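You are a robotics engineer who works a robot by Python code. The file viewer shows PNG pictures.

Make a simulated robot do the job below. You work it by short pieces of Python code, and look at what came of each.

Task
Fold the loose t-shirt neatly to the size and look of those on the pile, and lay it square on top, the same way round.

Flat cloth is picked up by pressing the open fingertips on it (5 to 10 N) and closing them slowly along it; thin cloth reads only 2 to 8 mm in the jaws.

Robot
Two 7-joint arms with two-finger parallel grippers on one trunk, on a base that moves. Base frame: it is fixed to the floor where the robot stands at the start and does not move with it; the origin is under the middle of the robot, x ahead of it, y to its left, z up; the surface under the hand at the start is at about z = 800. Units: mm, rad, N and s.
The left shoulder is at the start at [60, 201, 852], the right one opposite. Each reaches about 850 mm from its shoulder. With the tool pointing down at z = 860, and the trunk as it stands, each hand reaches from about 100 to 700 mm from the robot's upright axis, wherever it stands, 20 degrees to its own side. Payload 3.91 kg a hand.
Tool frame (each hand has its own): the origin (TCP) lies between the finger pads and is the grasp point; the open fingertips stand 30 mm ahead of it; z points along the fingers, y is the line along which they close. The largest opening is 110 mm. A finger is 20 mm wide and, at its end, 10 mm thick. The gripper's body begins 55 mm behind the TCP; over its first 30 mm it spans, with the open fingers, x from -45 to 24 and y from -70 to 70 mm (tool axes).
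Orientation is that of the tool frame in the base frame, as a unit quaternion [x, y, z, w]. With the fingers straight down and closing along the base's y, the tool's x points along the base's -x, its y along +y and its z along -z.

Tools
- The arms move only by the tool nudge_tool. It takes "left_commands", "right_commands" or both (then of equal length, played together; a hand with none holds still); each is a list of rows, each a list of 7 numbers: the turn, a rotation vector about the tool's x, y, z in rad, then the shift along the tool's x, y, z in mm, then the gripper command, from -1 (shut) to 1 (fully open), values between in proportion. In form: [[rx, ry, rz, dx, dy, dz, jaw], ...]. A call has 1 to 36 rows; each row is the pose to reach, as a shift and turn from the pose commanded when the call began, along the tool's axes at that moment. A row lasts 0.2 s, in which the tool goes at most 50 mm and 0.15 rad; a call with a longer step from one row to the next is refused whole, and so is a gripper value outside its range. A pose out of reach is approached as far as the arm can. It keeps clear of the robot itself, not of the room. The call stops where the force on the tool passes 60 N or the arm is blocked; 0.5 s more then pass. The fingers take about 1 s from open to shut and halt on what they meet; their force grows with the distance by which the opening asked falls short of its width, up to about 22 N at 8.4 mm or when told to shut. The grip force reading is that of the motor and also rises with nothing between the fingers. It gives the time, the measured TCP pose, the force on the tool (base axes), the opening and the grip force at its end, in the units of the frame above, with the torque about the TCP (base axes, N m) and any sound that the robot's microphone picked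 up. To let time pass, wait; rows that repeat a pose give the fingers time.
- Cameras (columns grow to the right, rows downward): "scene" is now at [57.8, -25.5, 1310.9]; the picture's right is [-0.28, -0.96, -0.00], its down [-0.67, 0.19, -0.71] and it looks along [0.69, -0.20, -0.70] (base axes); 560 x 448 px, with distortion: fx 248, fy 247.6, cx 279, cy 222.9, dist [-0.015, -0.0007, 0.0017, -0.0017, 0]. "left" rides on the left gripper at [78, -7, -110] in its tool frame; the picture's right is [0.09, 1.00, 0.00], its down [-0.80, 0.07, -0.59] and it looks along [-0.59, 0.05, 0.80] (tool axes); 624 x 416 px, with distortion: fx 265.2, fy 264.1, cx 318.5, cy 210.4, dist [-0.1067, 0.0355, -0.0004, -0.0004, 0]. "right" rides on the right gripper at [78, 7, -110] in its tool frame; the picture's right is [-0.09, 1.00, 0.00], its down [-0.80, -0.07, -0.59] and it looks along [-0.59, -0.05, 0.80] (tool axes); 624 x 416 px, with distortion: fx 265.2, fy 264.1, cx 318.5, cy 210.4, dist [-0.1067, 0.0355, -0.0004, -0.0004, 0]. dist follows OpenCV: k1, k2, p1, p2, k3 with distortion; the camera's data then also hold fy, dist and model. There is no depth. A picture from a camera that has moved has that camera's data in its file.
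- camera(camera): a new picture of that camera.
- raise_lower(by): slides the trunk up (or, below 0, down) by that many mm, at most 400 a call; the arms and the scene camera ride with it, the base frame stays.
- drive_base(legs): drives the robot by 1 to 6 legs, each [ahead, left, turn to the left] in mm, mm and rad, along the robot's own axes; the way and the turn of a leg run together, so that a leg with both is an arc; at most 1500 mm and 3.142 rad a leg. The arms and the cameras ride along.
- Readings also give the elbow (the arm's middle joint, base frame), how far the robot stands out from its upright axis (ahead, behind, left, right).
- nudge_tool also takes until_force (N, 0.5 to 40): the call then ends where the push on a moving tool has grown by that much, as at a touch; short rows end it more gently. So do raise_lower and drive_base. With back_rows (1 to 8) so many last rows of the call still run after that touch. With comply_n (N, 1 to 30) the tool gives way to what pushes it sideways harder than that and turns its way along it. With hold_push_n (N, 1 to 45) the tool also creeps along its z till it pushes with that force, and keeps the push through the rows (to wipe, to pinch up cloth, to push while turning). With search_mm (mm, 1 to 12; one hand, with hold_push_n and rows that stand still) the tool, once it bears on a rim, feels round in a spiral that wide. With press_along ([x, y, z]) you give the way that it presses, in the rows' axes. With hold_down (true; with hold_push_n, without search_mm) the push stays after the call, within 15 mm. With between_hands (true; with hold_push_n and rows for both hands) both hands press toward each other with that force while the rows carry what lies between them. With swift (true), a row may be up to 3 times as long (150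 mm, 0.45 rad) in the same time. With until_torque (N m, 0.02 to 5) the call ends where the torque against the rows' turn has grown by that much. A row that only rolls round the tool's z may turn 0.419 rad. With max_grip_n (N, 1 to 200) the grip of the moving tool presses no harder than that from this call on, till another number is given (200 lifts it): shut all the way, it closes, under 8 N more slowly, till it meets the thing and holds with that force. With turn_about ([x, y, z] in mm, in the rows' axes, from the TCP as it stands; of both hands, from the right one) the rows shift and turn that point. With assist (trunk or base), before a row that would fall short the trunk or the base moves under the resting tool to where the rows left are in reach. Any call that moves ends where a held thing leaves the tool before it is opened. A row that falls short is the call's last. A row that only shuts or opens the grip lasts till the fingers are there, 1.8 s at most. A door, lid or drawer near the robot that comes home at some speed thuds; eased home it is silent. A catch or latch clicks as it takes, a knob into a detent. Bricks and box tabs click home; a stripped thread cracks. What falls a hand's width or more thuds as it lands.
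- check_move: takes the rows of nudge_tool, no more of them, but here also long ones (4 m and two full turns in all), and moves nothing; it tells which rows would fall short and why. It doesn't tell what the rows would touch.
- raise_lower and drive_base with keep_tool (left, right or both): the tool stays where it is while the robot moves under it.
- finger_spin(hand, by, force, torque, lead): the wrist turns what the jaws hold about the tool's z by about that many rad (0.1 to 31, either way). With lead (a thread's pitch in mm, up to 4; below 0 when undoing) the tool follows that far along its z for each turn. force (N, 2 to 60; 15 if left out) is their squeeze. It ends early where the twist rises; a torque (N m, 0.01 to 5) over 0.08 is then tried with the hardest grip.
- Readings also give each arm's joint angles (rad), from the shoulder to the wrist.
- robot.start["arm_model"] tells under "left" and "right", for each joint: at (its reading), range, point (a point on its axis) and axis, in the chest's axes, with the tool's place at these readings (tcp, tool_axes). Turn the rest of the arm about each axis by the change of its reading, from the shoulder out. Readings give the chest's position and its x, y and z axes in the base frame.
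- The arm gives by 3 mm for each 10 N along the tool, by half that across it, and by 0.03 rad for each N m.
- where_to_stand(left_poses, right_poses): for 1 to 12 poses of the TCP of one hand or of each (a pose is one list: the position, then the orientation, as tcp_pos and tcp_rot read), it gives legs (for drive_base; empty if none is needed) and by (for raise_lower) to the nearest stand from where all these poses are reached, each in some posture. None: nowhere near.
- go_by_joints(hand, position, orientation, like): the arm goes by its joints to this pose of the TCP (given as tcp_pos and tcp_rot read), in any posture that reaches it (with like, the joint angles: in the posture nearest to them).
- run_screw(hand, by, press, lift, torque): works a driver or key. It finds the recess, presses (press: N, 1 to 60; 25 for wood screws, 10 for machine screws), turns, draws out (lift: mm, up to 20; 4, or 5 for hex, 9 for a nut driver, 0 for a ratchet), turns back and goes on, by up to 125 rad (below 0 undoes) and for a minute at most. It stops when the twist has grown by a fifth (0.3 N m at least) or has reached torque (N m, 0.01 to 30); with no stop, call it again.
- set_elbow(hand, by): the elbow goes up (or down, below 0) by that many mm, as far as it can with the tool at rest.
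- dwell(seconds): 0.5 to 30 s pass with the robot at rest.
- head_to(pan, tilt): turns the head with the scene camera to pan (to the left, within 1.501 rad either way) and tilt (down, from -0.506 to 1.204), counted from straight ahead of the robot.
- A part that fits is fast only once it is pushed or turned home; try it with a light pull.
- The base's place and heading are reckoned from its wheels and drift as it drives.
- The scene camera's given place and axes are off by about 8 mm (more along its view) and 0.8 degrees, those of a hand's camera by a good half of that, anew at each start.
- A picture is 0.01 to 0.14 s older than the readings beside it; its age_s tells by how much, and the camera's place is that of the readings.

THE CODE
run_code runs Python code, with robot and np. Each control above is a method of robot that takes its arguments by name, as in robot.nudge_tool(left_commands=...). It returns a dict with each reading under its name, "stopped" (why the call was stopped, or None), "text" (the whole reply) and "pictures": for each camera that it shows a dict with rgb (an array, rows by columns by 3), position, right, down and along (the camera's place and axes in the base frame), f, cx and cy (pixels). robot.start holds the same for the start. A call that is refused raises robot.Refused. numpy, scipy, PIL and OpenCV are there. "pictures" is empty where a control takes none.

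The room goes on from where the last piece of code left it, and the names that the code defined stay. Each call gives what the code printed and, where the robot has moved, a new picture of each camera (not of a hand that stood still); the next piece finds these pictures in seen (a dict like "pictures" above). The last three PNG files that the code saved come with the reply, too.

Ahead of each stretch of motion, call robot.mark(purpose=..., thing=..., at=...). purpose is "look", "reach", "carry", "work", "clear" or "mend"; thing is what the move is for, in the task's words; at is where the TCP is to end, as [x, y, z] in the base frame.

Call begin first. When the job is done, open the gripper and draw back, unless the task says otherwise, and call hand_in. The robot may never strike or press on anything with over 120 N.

Request:
begin()

```text
The code runs in /workdir/runs/start0.
time: 0.0
left_tcp_pos: [443.6, 40.0, 1068.9]
left_tcp_rot: [0.0, 1.0, -0.001, -0.001]
left_wrist_force: [0.0, 0.0, 0.0]
left_wrist_torque: [0.0, 0.0, 0.0]
left_grip_width: 110.0
left_gripper_force: 0.1
left_joint angles: [-0.675, 0.546, -0.035, 0.853, -0.278, 1.943, 0.567]
left_elbow: [197.0, 197.0, 1161.0]
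right_tcp_pos: [355.7, -269.0, 1093.2]
right_tcp_rot: [0.0, 1.0, 0.0, -0.001]
right_wrist_force: [0.0, 0.0, 0.0]
right_wrist_torque: [0.0, 0.0, 0.0]
right_grip_width: 110.0
right_gripper_force: 0.0
right_joint angles: [-0.248, 0.042, 0.054, 1.185, -0.37, 1.995, 0.162]
right_elbow: [73.0, -314.0, 1170.0]
trunk travel left (down, up): [-296.0, 294.0]
robot x, y, heading: [-5.0, 1.1, -0.001]
stands out: [500.0, 290.0, 300.0, 380.0]
chest position: [1.2, -0.5, 851.8]
chest axes: [[1.0, 0.0, -0.0015], [0.0, 1.0, 0.0006], [0.0015, -0.0006, 1.0]]
head pan, tilt: [-0.281, 0.773]
at 0 s; pictures: scene, right, left
```

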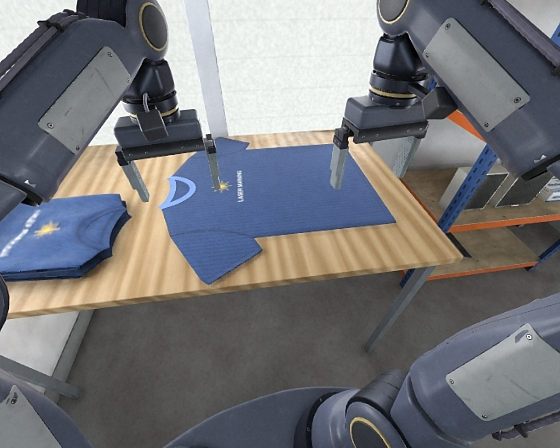

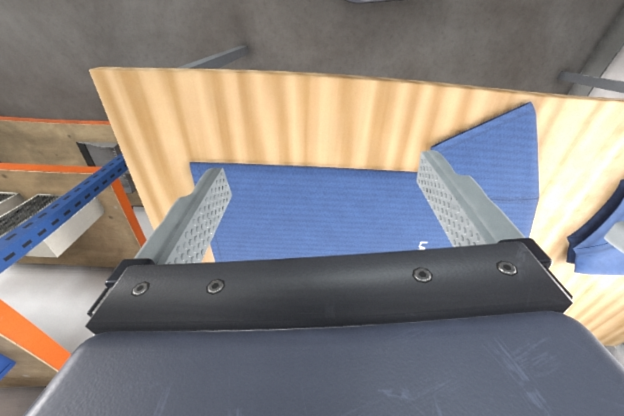

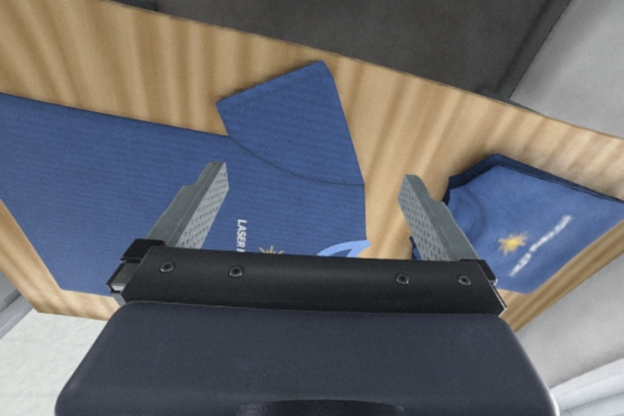

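```python
import cv2, json
from PIL import Image
from scipy.spatial.transform import Rotation as Rot
print(robot.start.keys())
for k,v in robot.start['pictures'].items():
    print(k,{a:b for a,b in v.items() if a!='rgb'})
print(robot.start['arm_model'])
print([m for m in dir(robot) if not m.startswith('_')])
def save(p,name,s=2,crop=None):
    im=Image.fromarray(p['rgb'] if isinstance(p,dict) else p)
    if crop: im=im.crop(crop)
    im=im.resize((int(im.width*s),int(im.height*s)),Image.LANCZOS); im.save(name)
P0=robot.start['pictures']
save(P0['scene'],'s.png',2.5)
```

```text
dict_keys(['stopped', 'text', 'time', 'left_tcp_pos', 'left_tcp_rot', 'left_wrist_force', 'left_wrist_torque', 'left_grip_width', 'left_gripper_force', 'left_joint angles', 'left_elbow', 'right_tcp_pos', 'right_tcp_rot', 'right_wrist_force', 'right_wrist_torque', 'right_grip_width', 'right_gripper_force', 'right_joint angles', 'right_elbow', 'trunk travel left (down, up)', 'robot x, y, heading', 'stands out', 'chest position', 'chest axes', 'head pan, tilt', 'pictures', 'arm_model'])
scene {'position': array([  57.8,  -25.5, 1310.9]), 'right': array([-2.768e-01, -9.609e-01, -2.000e-04]), 'down': array([-0.6724,  0.1938, -0.7144]), 'along': array([ 0.6865, -0.1976, -0.6998]), 'f': 248.0, 'cx': 279.0, 'cy': 222.9, 'fy': 247.6, 'dist': array([-0.015 , -0.0007,  0.0017, -0.0017,  0.    ]), 'model': 'radial', 'age_s': 0.028}
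right {'position': array([ 278.1, -261.7, 1203.3]), 'right': array([0.0899, 0.996 , 0.0021]), 'down': array([ 0.8013, -0.0735,  0.5938]), 'along': array([ 0.5916, -0.0517, -0.8046]), 'f': 265.2, 'cx': 318.5, 'cy': 210.4, 'fy': 264.1, 'dist': array([-0.1067,  0.0355, -0.0004, -0.0004,  0.    ]), 'model': 'radial', 'age_s': 0.037}
left {'position': array([ 365.3,   32.9, 1179.6]), 'right': array([-8.590e-02,  9.963e-01,  2.000e-04]), 'down': array([0.8015, 0.0691, 0.5939]), 'along': array([ 0.5917,  0.0511, -0.8045]), 'f': 265.2, 'cx': 318.5, 'cy': 210.4, 'fy': 264.1, 'dist': array([-0.1067,  0.0355, -0.0004, -0.0004,  0.    ]), 'model': 'radial', 'age_s': 0.03}
{'left': {'at': [-0.67544, 0.54646, -0.03456, 0.85277, -0.27803, 1.94325, 0.56793], 'range': [[-2.25147, 2.25147], [-1.46608, 2.05949], [-2.56563, 2.56563], [0.03491, 2.6529], [-2.86234, 2.86234], [-2.00713, 2.00713], [-3.00197, 3.00197]], 'point': [[59.0, 146.6, -151.0], [58.8, 201.9, 0.2], [99.7, 200.7, 92.9], [195.4, 198.0, 309.3], [273.7, 148.0, 345.9], [440.1, 41.8, 423.6], [440.2, 41.6, 353.6]], 'axis': [[-0.0014, 0.3435, 0.9392], [0.6256, 0.733, -0.2671], [-0.4043, 0.0117, -0.9146], [0.6022, 0.756, -0.2565], [-0.7844, 0.5005, -0.3663], [0.5383, 0.8428, -0.0011], [-0.0016, 0.0023, 1.0]], 'slides': [False, False, False, False, False, False, False], 'tcp': [440.5, 41.3, 218.6], 'tool_axes': [[-1.0, 0.0005, -0.0016], [0.0005, 1.0, -0.0023], [0.0016, -0.0023, -1.0]]}, 'right': {'at': [-0.24749, 0.04119, 0.05411, 1.1856, -0.37018, 1.99561, 0.16144], 'range': [[-2.25147, 2.25147], [-1.46608, 2.05949], [-2.56563, 2.56563], [0.03491, 2.6529], [-2.86234, 2.86234], [-2.00713, 2.00713], [-3.00197, 3.00197]], 'point': [[59.0, -145.8, -150.8], [58.8, -200.9, 0.4], [62.7, -234.6, 96.0], [71.8, -313.3, 318.9], [161.5, -298.7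, 360.2], [352.1, -267.6, 448.0], [352.3, -267.7, 378.0]], 'axis': [[0.0014, 0.3423, -0.9396], [-0.2455, 0.9109, 0.3316], [0.0385, -0.3326, 0.9423], [-0.2974, 0.8964, 0.3286], [0.8986, 0.1465, 0.4137], [-0.1605, 0.987, -0.0008], [0.0018, -0.0006, -1.0]], 'slides': [False, False, False, False, False, False, False], 'tcp': [352.5, -267.7, 243.0], 'tool_axes': [[-1.0, 0.0003, -0.0018], [0.0003, 1.0, -0.0006], [0.0018, -0.0006, -1.0]]}}
['Refused', 'start']
at 0 s; pictures: s.png
```

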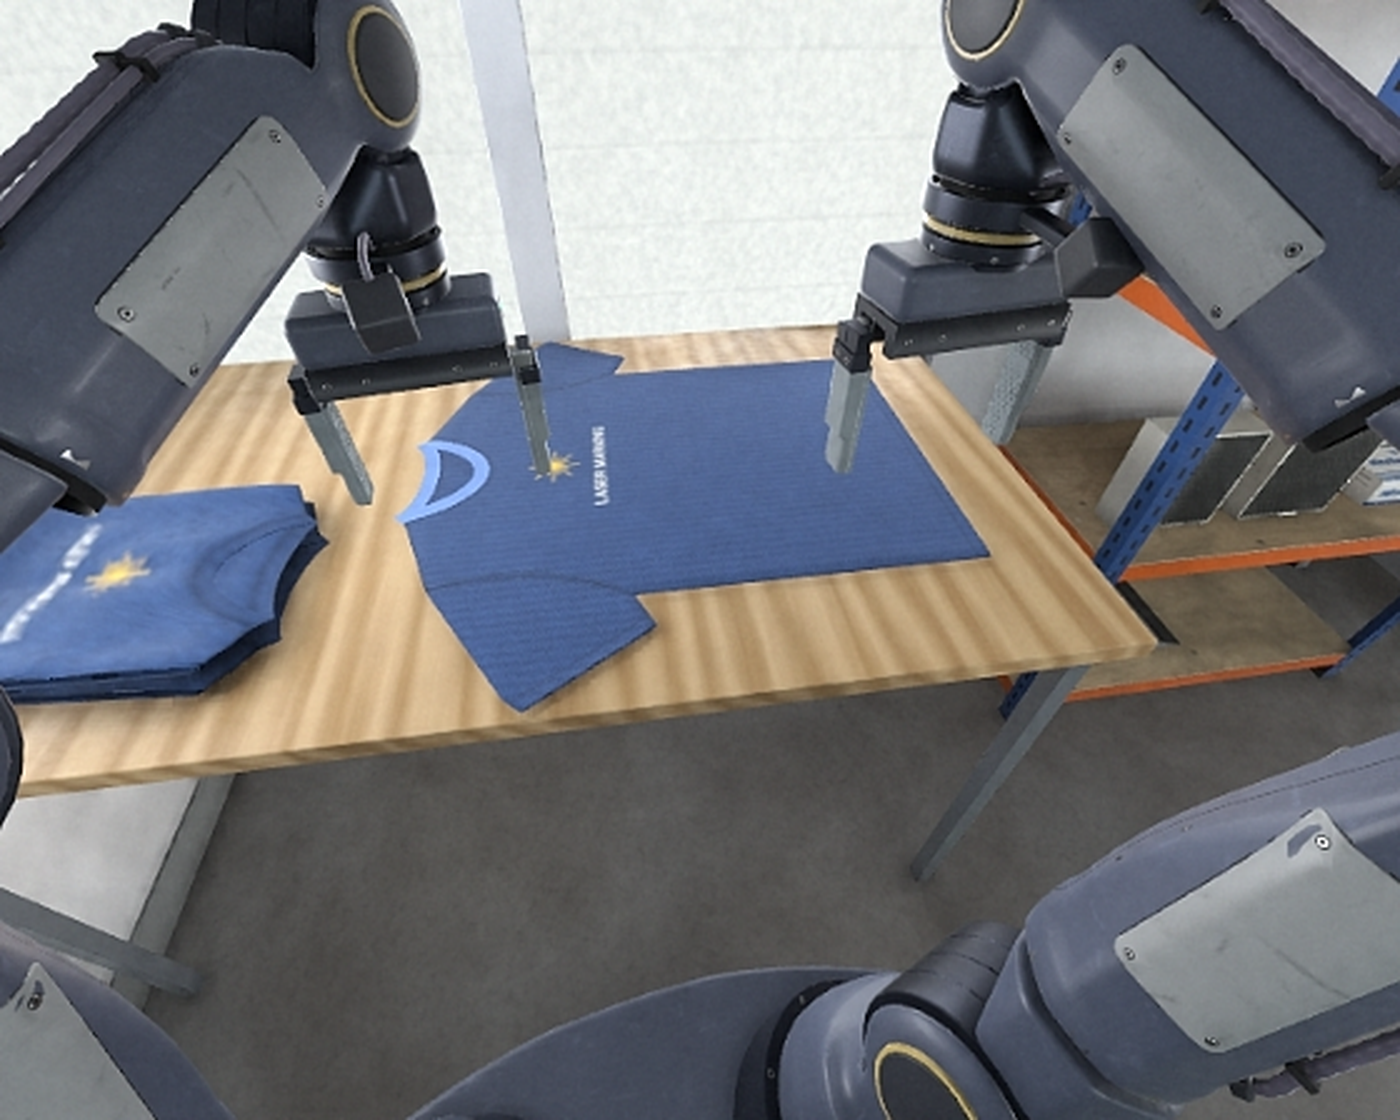

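```python
def K(p): return np.array([[p['f'],0,p['cx']],[0,p.get('fy',p['f']),p['cy']],[0,0,1.]])
def Rc(p): return np.array([p['right'],p['down'],p['along']])
def proj(p,X):
    X=np.asarray(X,float).reshape(-1,3)
    c=(X-p['position'])@Rc(p).T
    x=c[:,0]/c[:,2]; y=c[:,1]/c[:,2]
    k1,k2,p1,p2,k3=p['dist']; r2=x*x+y*y
    d=1+k1*r2+k2*r2**2+k3*r2**3
    u=(x*d+2*p1*x*y+p2*(r2+2*x*x))*p['f']+p['cx']; v=(y*d+p1*(r2+2*y*y)+2*p2*x*y)*p['fy']+p['cy']
    bad=(c[:,2]<=1)|(r2>4)
    u[bad]=-1e4; v[bad]=-1e4
    return np.c_[u,v]
def ray(p,u,v):
    n=cv2.undistortPointsIter(np.array([[[u,v]]],float),K(p),np.array(p['dist']),None,None,(3,100,1e-9))[0,0]
    d=Rc(p).T@np.array([n[0],n[1],1.]); return d/np.linalg.norm(d)
def back(p,u,v,z=800):
    d=ray(p,u,v); t=(z-p['position'][2])/d[2]; return p['position']+t*d
def tri(obs):
    A=np.zeros((3,3));b=np.zeros(3)
    for p,u,v in obs:
        d=ray(p,u,v);M=np.eye(3)-np.outer(d,d);A+=M;b+=M@p['position']
    X=np.linalg.solve(A,b)
    return X,[np.round(proj(p,X)[0]-[u,v],1) for p,u,v in obs]
def ortho(p,name=None,z=800,xr=(250,1150),yr=(-650,750),s=1.0,grid=100):
    xs=np.arange(xr[1],xr[0],-1/s); ys=np.arange(yr[1],yr[0],-1/s)
    Y,X=np.meshgrid(ys,xs)
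    uv=proj(p,np.c_[X.ravel(),Y.ravel(),np.full(X.size,z)]).astype(np.float32)
    im=cv2.remap(np.ascontiguousarray(p['rgb']),uv[:,0].reshape(X.shape),uv[:,1].reshape(X.shape),cv2.INTER_CUBIC)
    if grid:
        ov=im.copy()
        for x in range(int(np.ceil(xr[0]/grid)*grid),int(xr[1]),grid):
            r=int(round((xr[1]-x)*s)); cv2.line(ov,(0,r),(im.shape[1],r),(255,255,0),1)
        for y in range(int(np.ceil(yr[0]/grid)*grid),int(yr[1]),grid):
            c=int(round((yr[1]-y)*s)); cv2.line(ov,(c,0),(c,im.shape[0]),(255,255,0),1)
        im=cv2.addWeighted(ov,.35,im,.65,0)
        for x in range(int(np.ceil(xr[0]/grid)*grid),int(xr[1]),grid):
            cv2.putText(im,str(x),(2,int((xr[1]-x)*s)-2),0,.45,(255,0,0),1)
        for y in range(int(np.ceil(yr[0]/grid)*grid),int(yr[1]),grid):
            cv2.putText(im,str(y),(int((yr[1]-y)*s)+2,12),0,.45,(255,0,0),1)
    if name: Image.fromarray(im).save(name)
    return im
for k in P0: ortho(P0[k],k+'_o.png')
```

```text
at 0 s; pictures: scene_o.png, right_o.png, left_o.png
```

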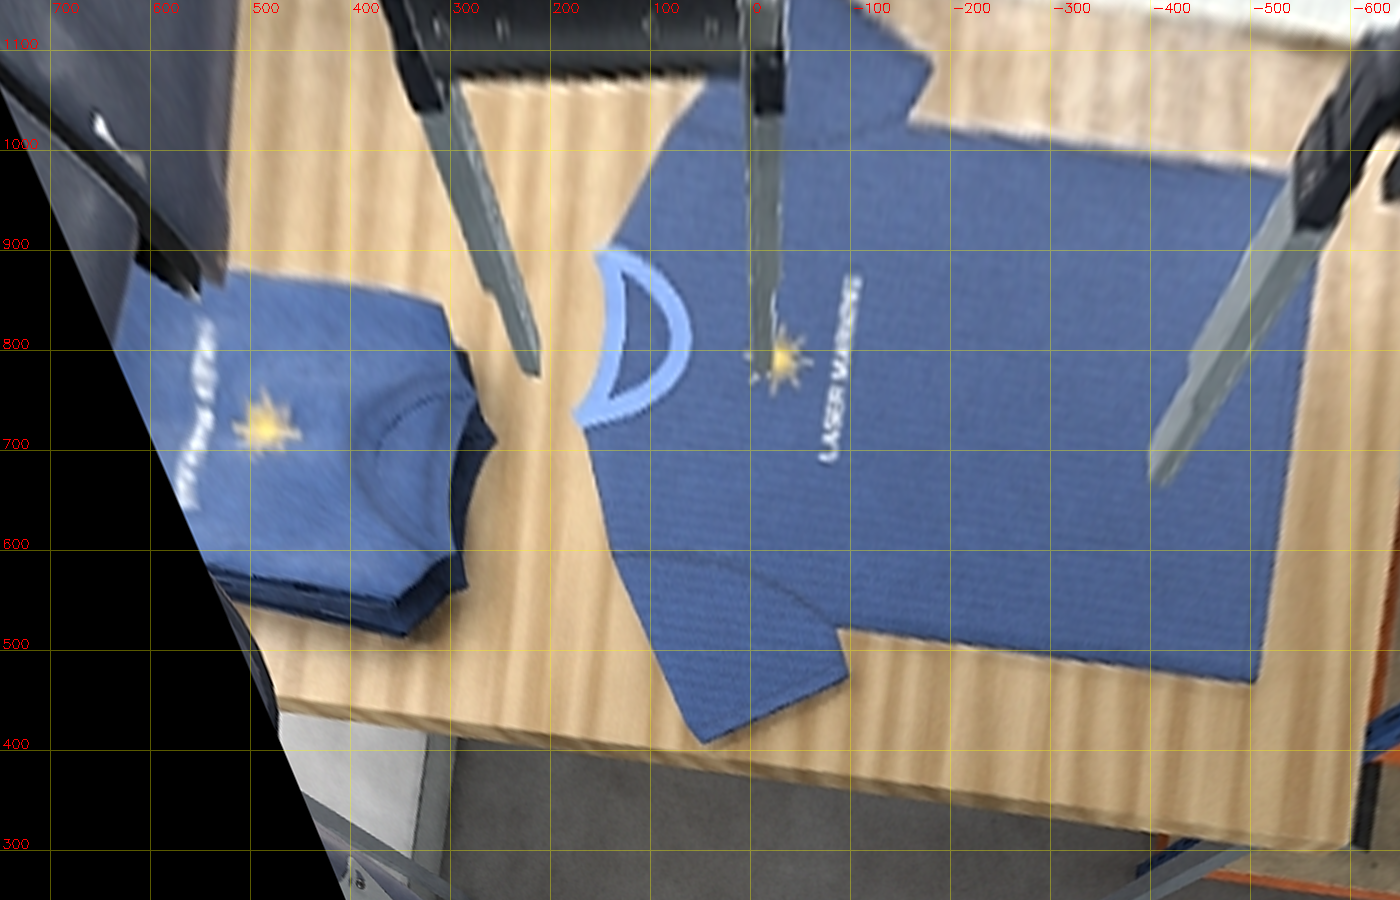

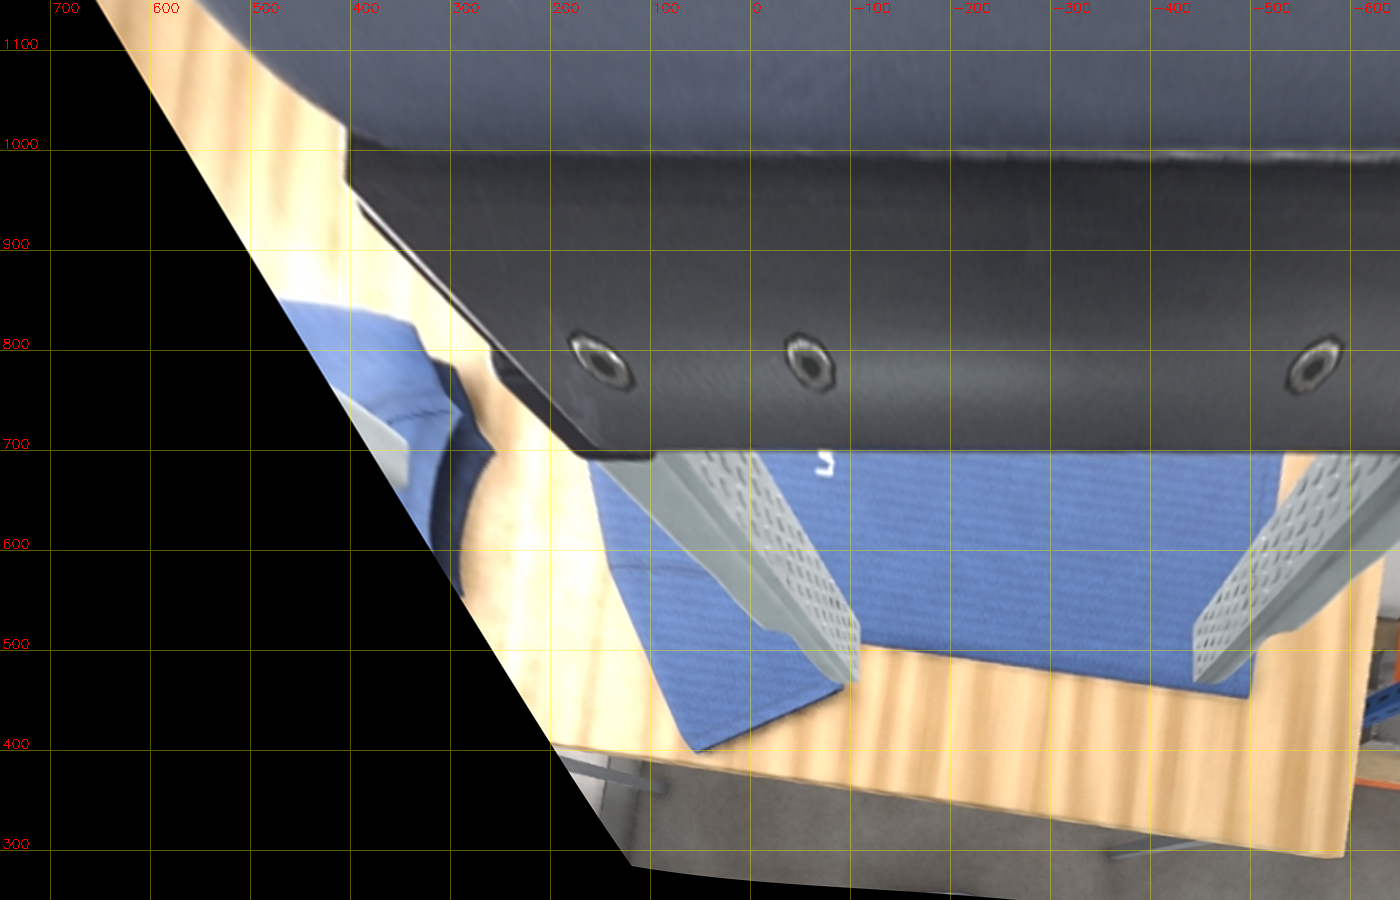

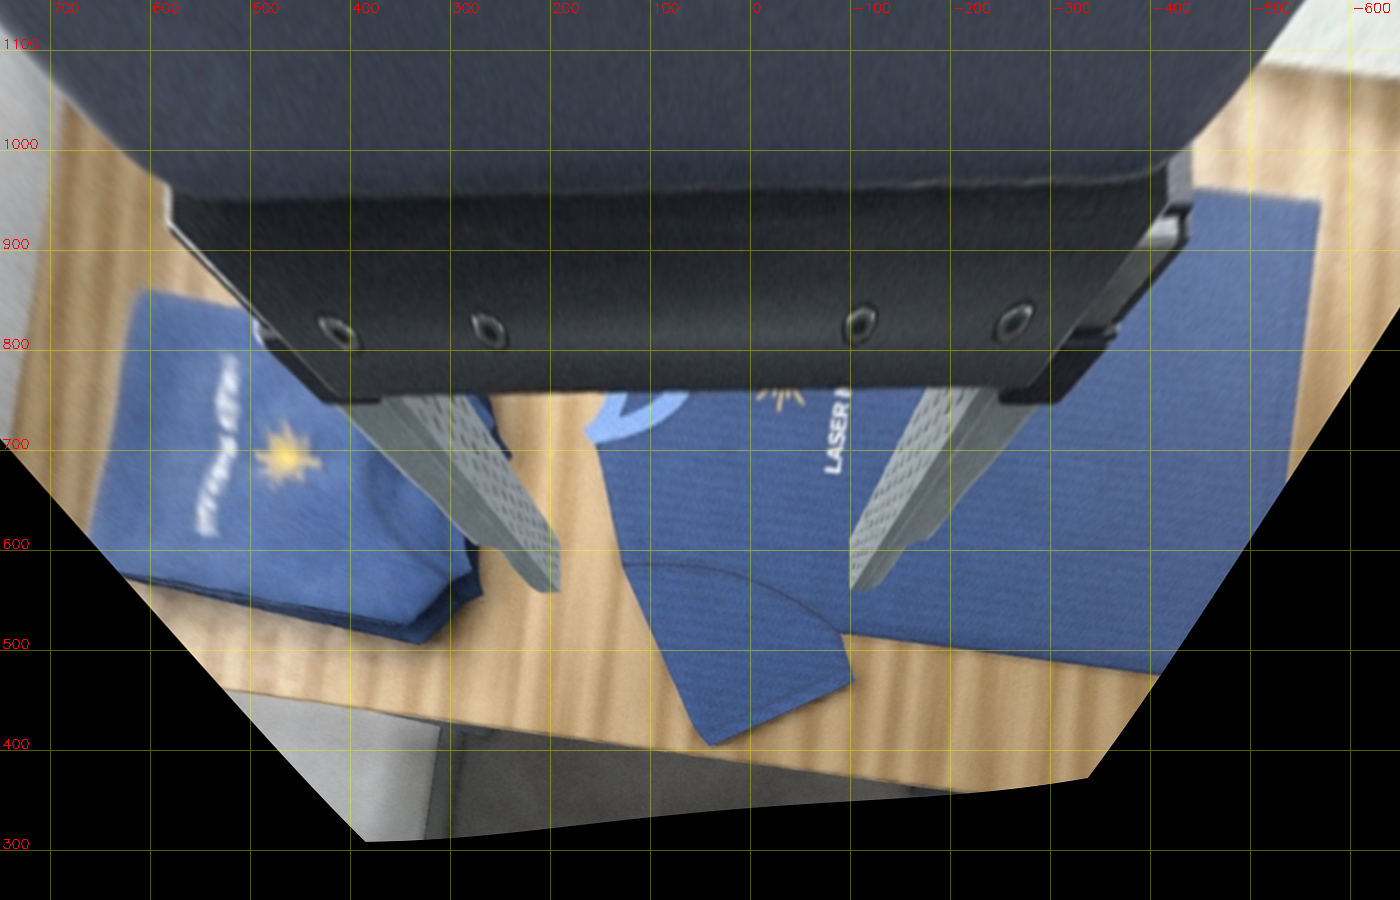

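```python
import os, sys
print(os.cpu_count())
save(P0['left'],'a.png',5,(190,40,400,270))
save(P0['left'],'b.png',5,(400,120,624,330))
save(P0['scene'],'c.png',5,(0,120,280,300))
```

```text
2
at 0 s; pictures: a.png, b.png, c.png
```

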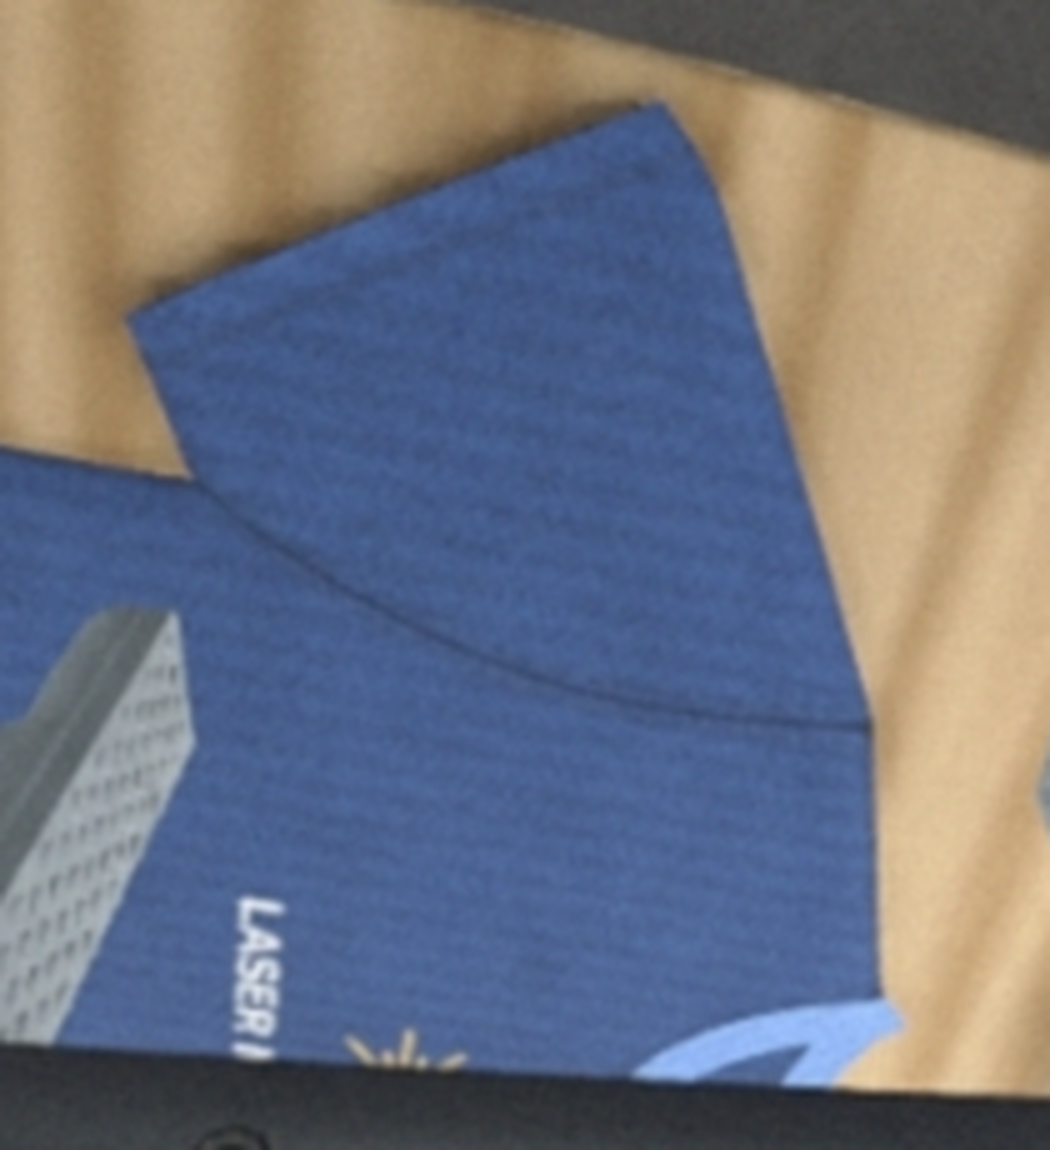

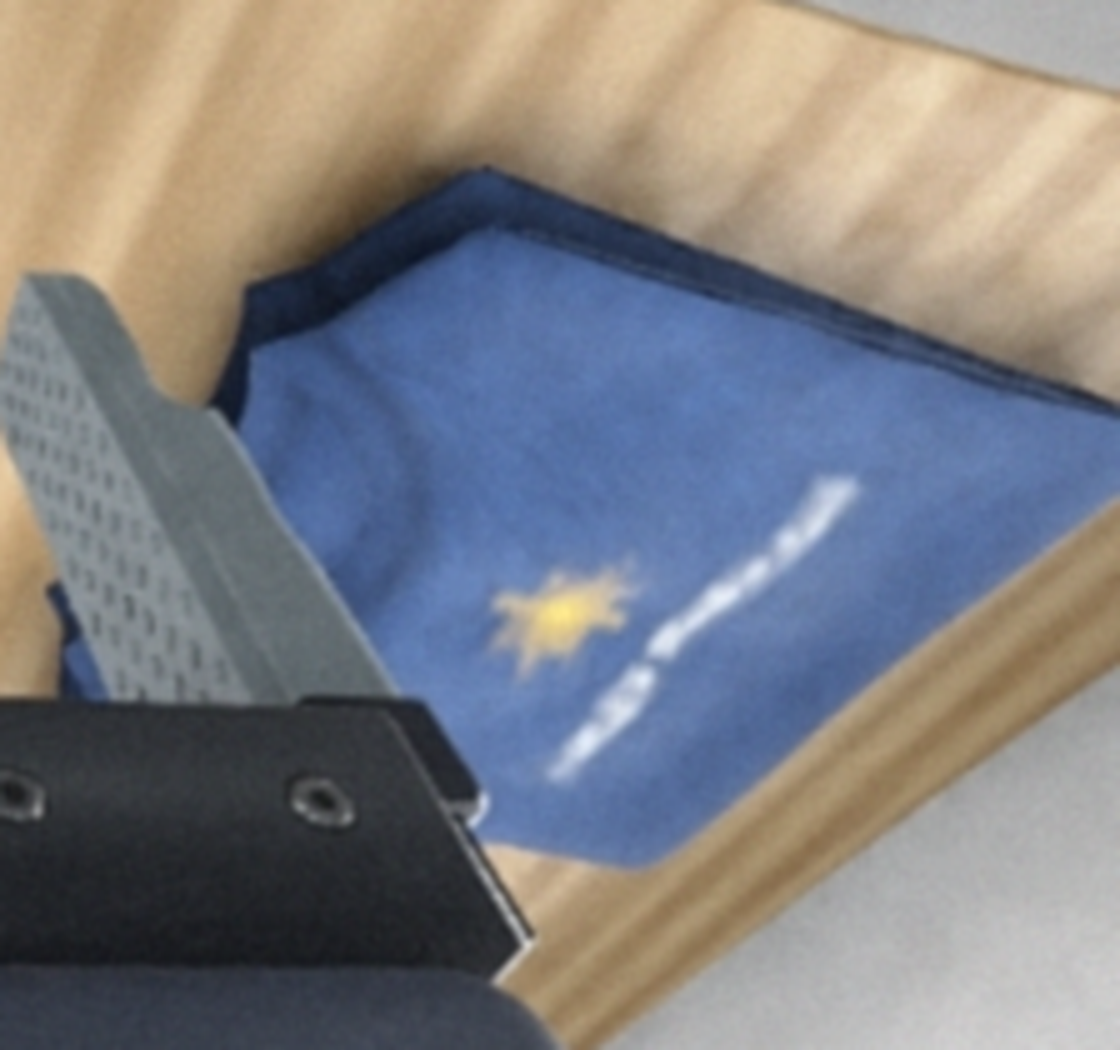

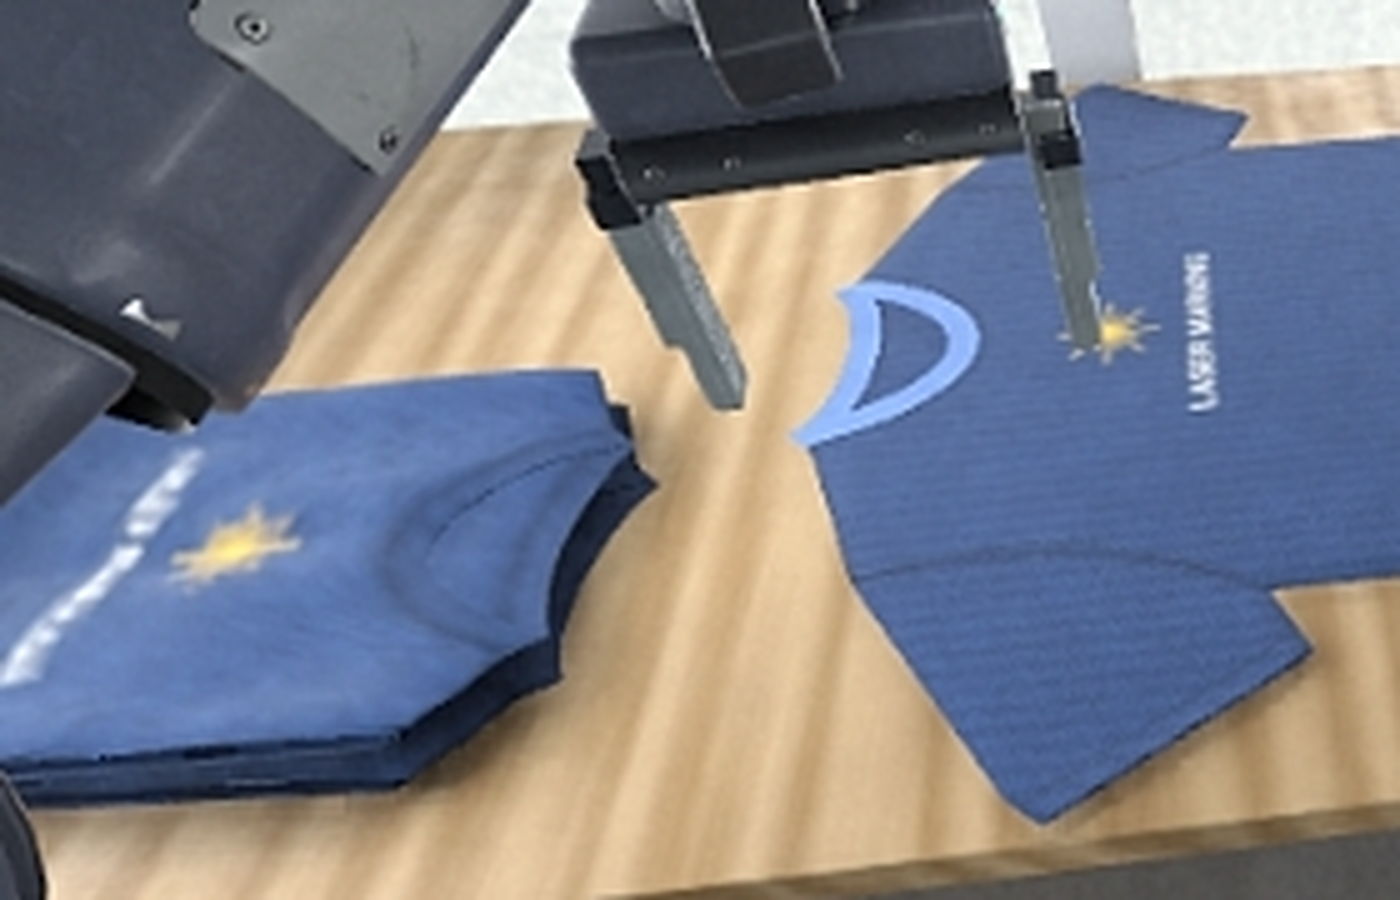

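```python
S,L,R_=P0['scene'],P0['left'],P0['right']
save(P0['right'],'a.png',5,(420,80,624,300))
save(P0['right'],'b.png',4,(70,40,330,280))
F={'sleeve_top':[(L,321.5,59.6),(S,208.1,284.5),(R_,531,102)],
'sleeve_low':[(L,215,103.5),(S,262,249.5)],
'armpit':[(L,228,135.5),(S,254.1,237.5)],
'shseam':[(L,364.1,183.5),(S,170,235.5),(R_,538,198)],
'neck':[(L,370.5,244.5),(S,157.6,206.9)],
'hemnear':[(R_,190,162),(S,395.6,221.8)],
'pile_sh_bot':[(L,497.1,153),(S,80.6,276.5)],
'pile_sh_top':[(L,498.5,165.5),(S,80.1,266.5)],
'pile_neck_top':[(L,449.5,189.5),(S,109.5,247)],
'pile_neck_bot':[(L,448.8,177.3),(S,111.5,255.3)],
'pile_star':[(L,511.5,242.5),(S,46.5,229)],
'tablecorner':[(R_,89.5,68.5),(S,462,257.5)]}
for k,o in F.items():
    X,e=tri(o); print(k,X.round(),e,[back(p,u,v).round()[:2] for p,u,v in o])
```

```text
sleeve_top [398.  43. 814.] [array([ 3.1, -4.1]), array([ 0.9, -0.6]), array([-1.8,  2.9])] [array([404.,  40.]), array([406.,  47.]), array([398.,  56.])]
sleeve_low [467. -98. 811.] [array([ 1. , -0.5]), array([ 0.4, -0.4])] [array([ 470., -104.]), array([474., -99.])]
armpit [512. -86. 811.] [array([ 0.1, -0. ]), array([ 0., -0.])] [array([517., -90.]), array([522., -87.])]
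shseam [573. 127. 817.] [array([2.1, 0.6]), array([1.9, 0.7]), array([0.9, 1. ])] [array([582., 128.]), array([595., 137.]), array([584., 141.])]
neck [686. 159. 836.] [array([2.6, 0.4]), array([ 1.8, -0.1])] [array([720., 167.]), array([735., 179.])]
hemnear [ 439. -475.  834.] [array([1.5, 0.8]), array([0.9, 0.2])] [array([ 452., -496.]), array([ 468., -505.])]
pile_sh_bot [505. 333. 807.] [array([3. , 1.3]), array([2.4, 0.5])] [array([506., 332.]), array([514., 344.])]
pile_sh_top [516. 326. 830.] [array([2.6, 1.3]), array([2. , 0.5])] [array([527., 345.]), array([548., 353.])]
pile_neck_top [571. 273. 820.] [array([4. , 1.6]), array([3. , 0.5])] [array([580., 278.]), array([597., 294.])]
pile_neck_bot [557. 273. 803.] [array([3.8, 1.4]), array([2.9, 0.4])] [array([557., 268.]), array([564., 283.])]
pile_star [679. 447. 826.] [array([3.9, 3.2]), array([3.6, 1.8])] [array([693., 463.]), array([723., 485.])]
tablecorner [ 293. -571.  822.] [array([1.7, 0.5]), array([ 0.9, -0.1])] [array([ 293., -591.]), array([ 304., -593.])]
at 0 s; pictures: a.png, b.png
```

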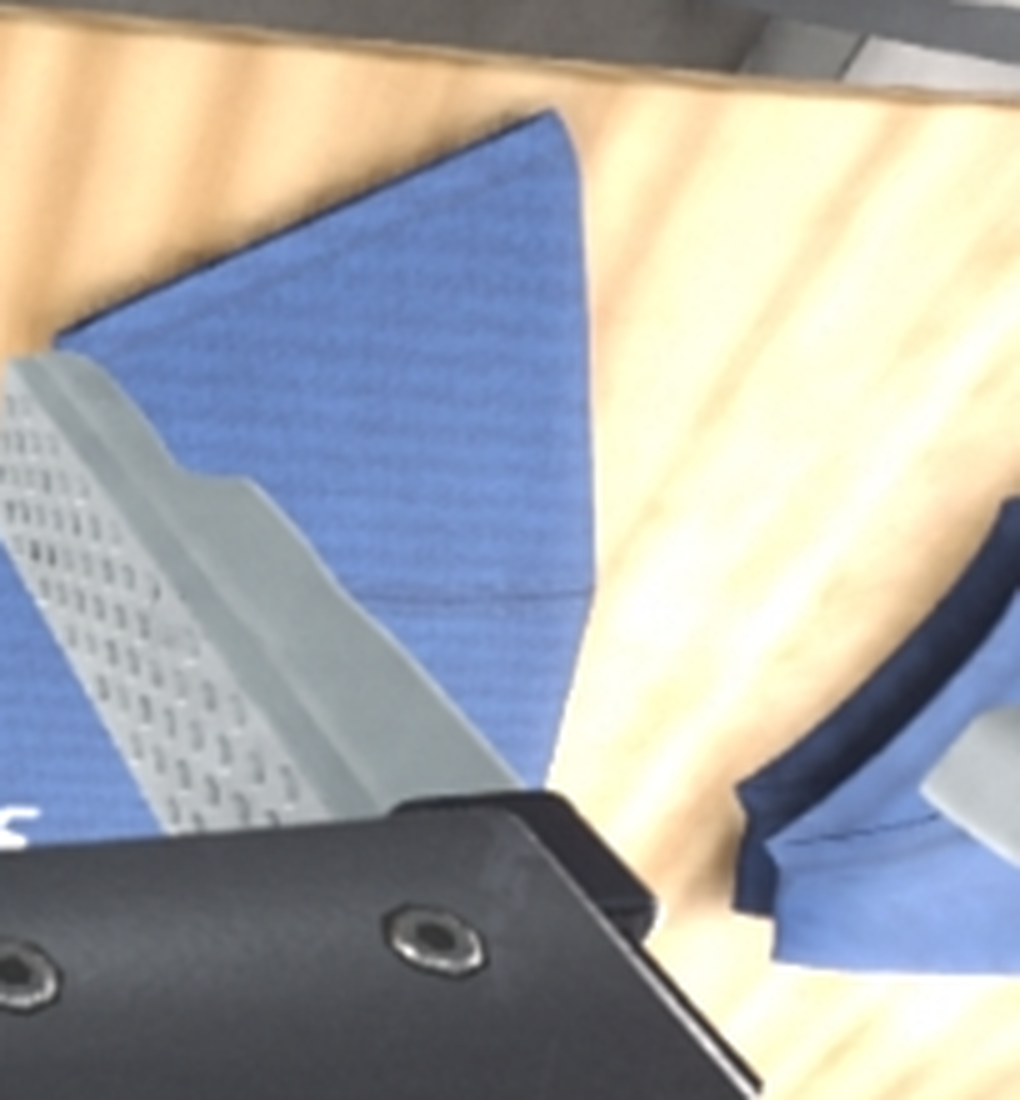

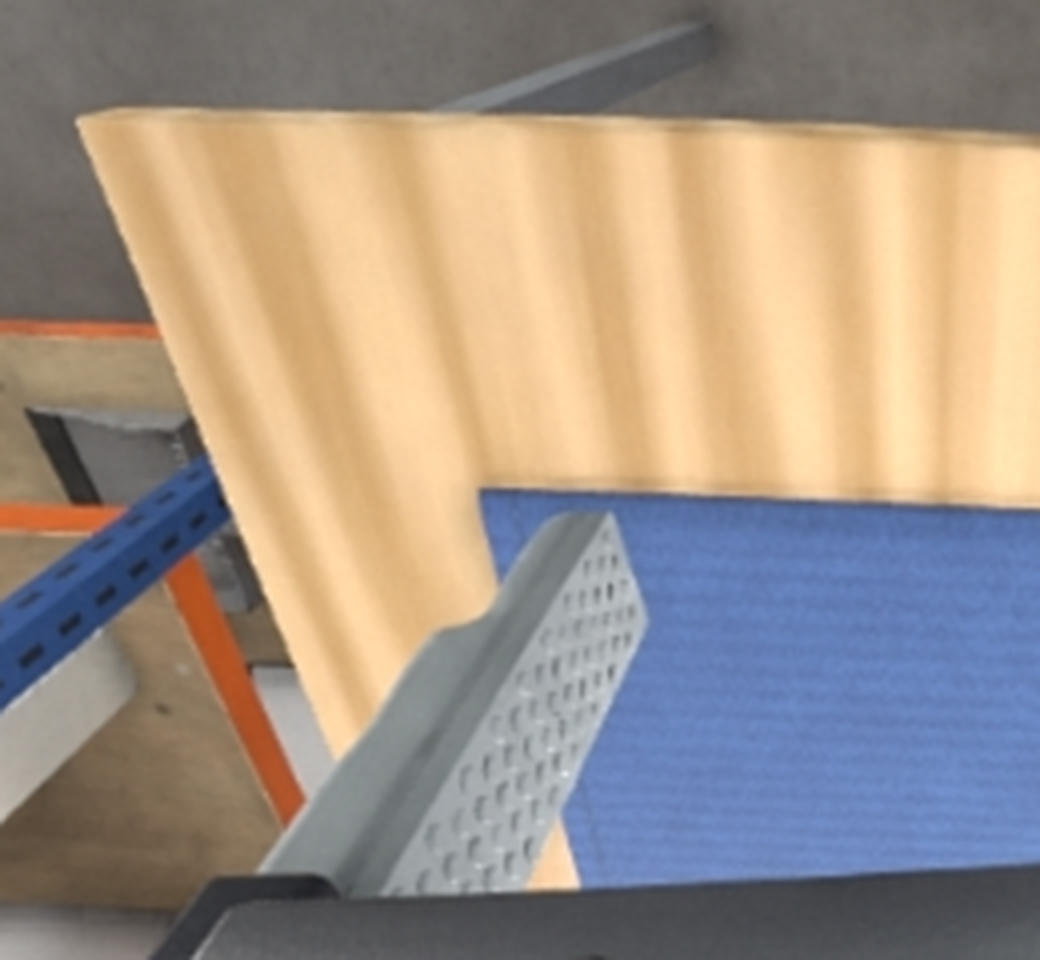

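```python
ims=[ortho(P0[k],None,z=0,xr=(-300,1800),yr=(-1600,1600),s=0.3,grid=200) for k in ('scene','left','right')]
Image.fromarray(np.vstack(ims)).save('a.png')
save(P0['scene'],'b.png',8,(110,120,250,220))
save(P0['scene'],'c.png',6,(300,110,480,270))
import shutil; print(shutil.which('gcc'),shutil.which('cc'))
```

```text
None None
at 0 s; pictures: a.png, b.png, c.png
```

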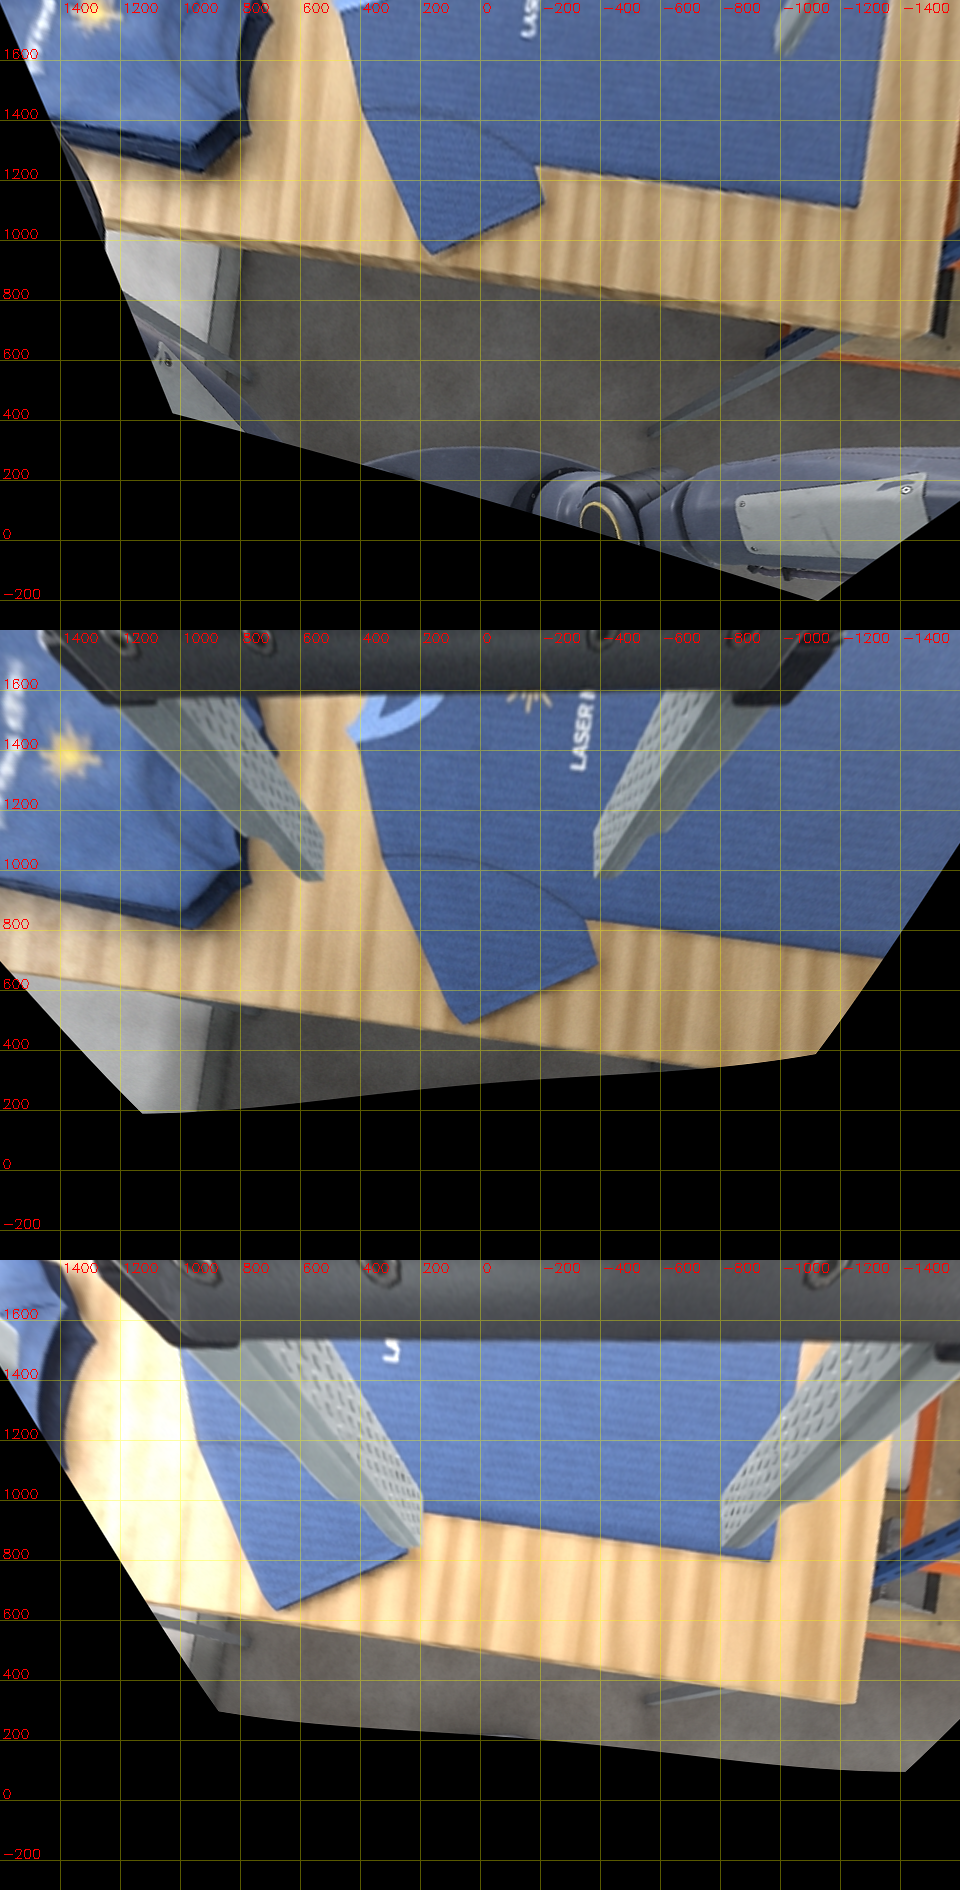

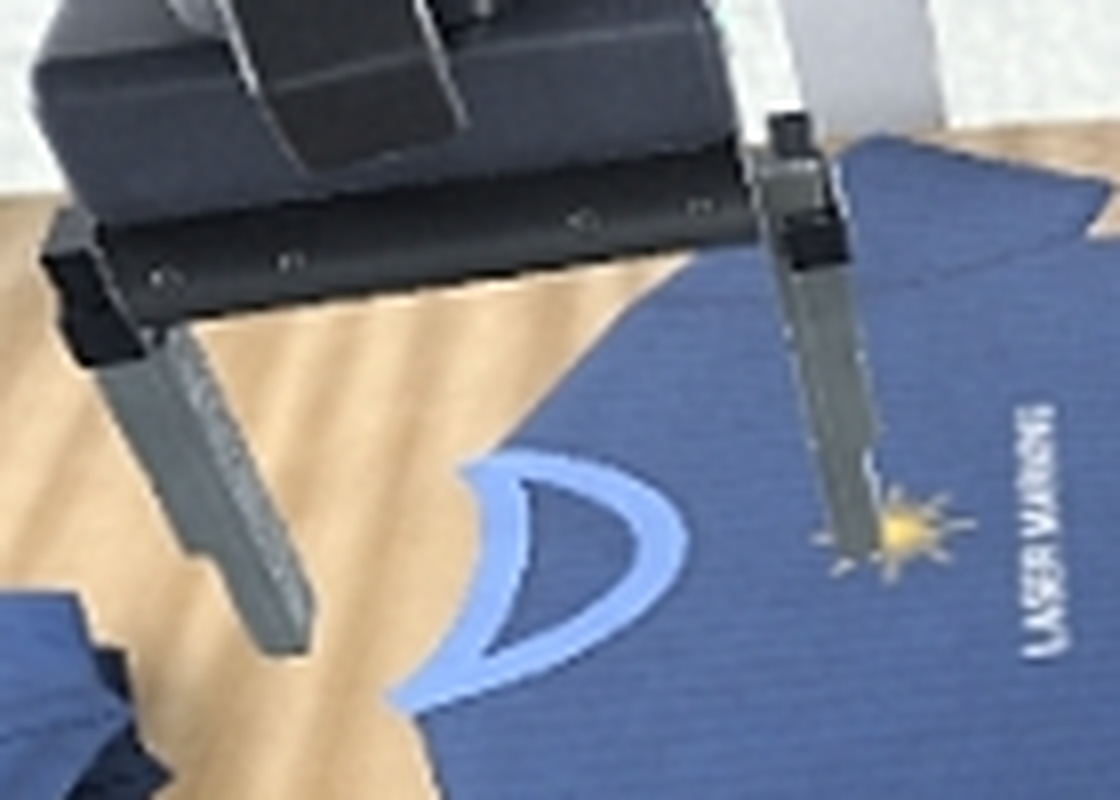

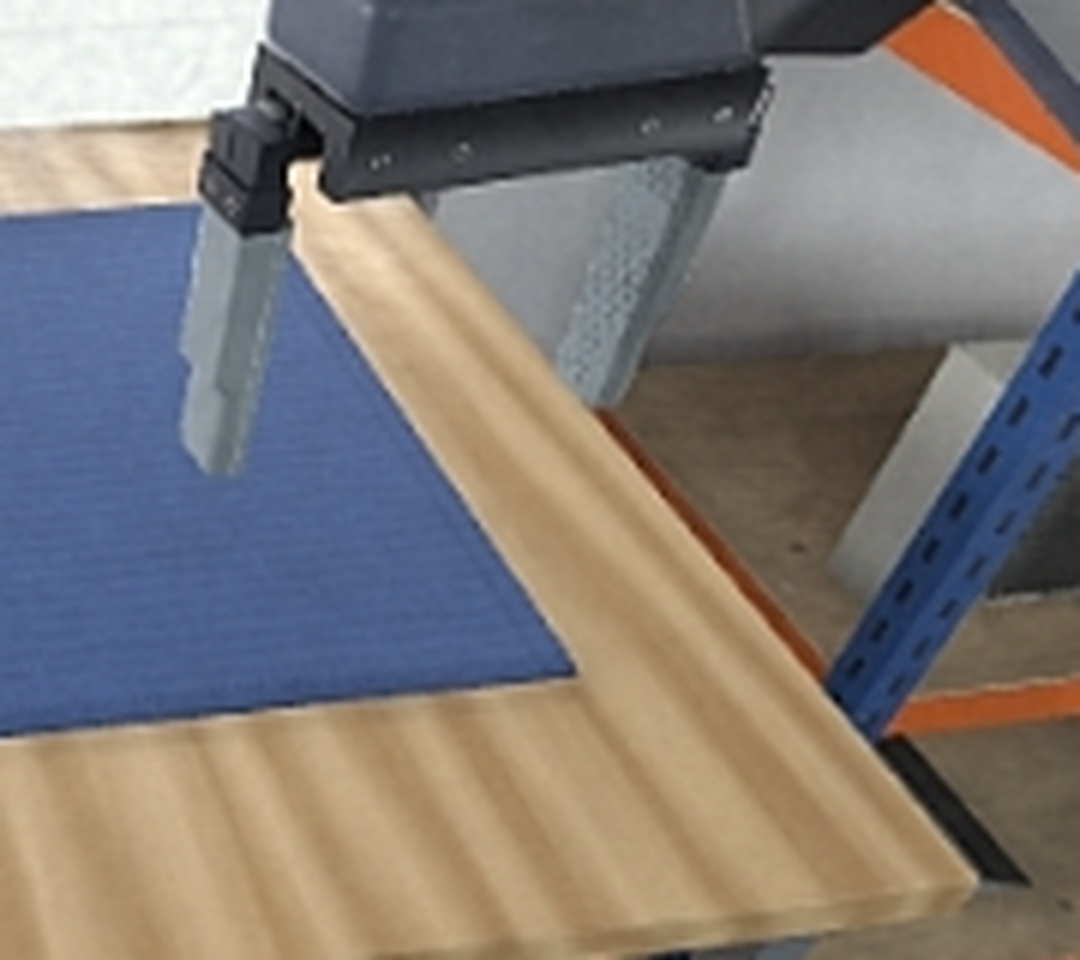

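```python
def zoom(p,c,r=20,s=10):
    a=p['rgb']; x0=int(c[0])-r; y0=int(c[1])-r
    im=np.array(Image.fromarray(a).crop((x0,y0,x0+2*r,y0+2*r)).resize((2*r*s,2*r*s),Image.BICUBIC))
    for pt in [c]:
        cv2.drawMarker(im,(int((pt[0]-x0+.5)*s),int((pt[1]-y0+.5)*s)),(255,0,0),cv2.MARKER_CROSS,14,1)
    cv2.putText(im,'%.1f,%.1f'%tuple(c),(2,12),0,.45,(255,0,0),1)
    return im
def sheet(lst,name,n=5,r=12,s=10):
    t=[zoom(p,(u,v),r,s) for p,u,v in lst]
    while len(t)%n: t.append(t[0]*0)
    Image.fromarray(np.vstack([np.hstack(t[i:i+n]) for i in range(0,len(t),n)])).save(name)
def tool2base(rd,h,X):
    return np.array(rd[h+'_tcp_pos'])+Rot.from_quat(rd[h+'_tcp_rot']).apply(X)
lst=[]
for h,p in (('left',L),('right',R_)):
    for X in ([10,-55,30],[-10,-55,30],[10,55,30],[-10,55,30]):
        lst.append((p,*proj(p,tool2base(robot.start,h,X))[0]))
for h in ('left','right'):
    for X in ([10,-55,30],[10,55,30]):
        lst.append((S,*proj(S,tool2base(robot.start,h,X))[0]))
sheet(lst,'a.png',4)
sheet([o for k in F for o in F[k]],'b.png',6,10,10)
```

```text
at 0 s; pictures: a.png, b.png
```

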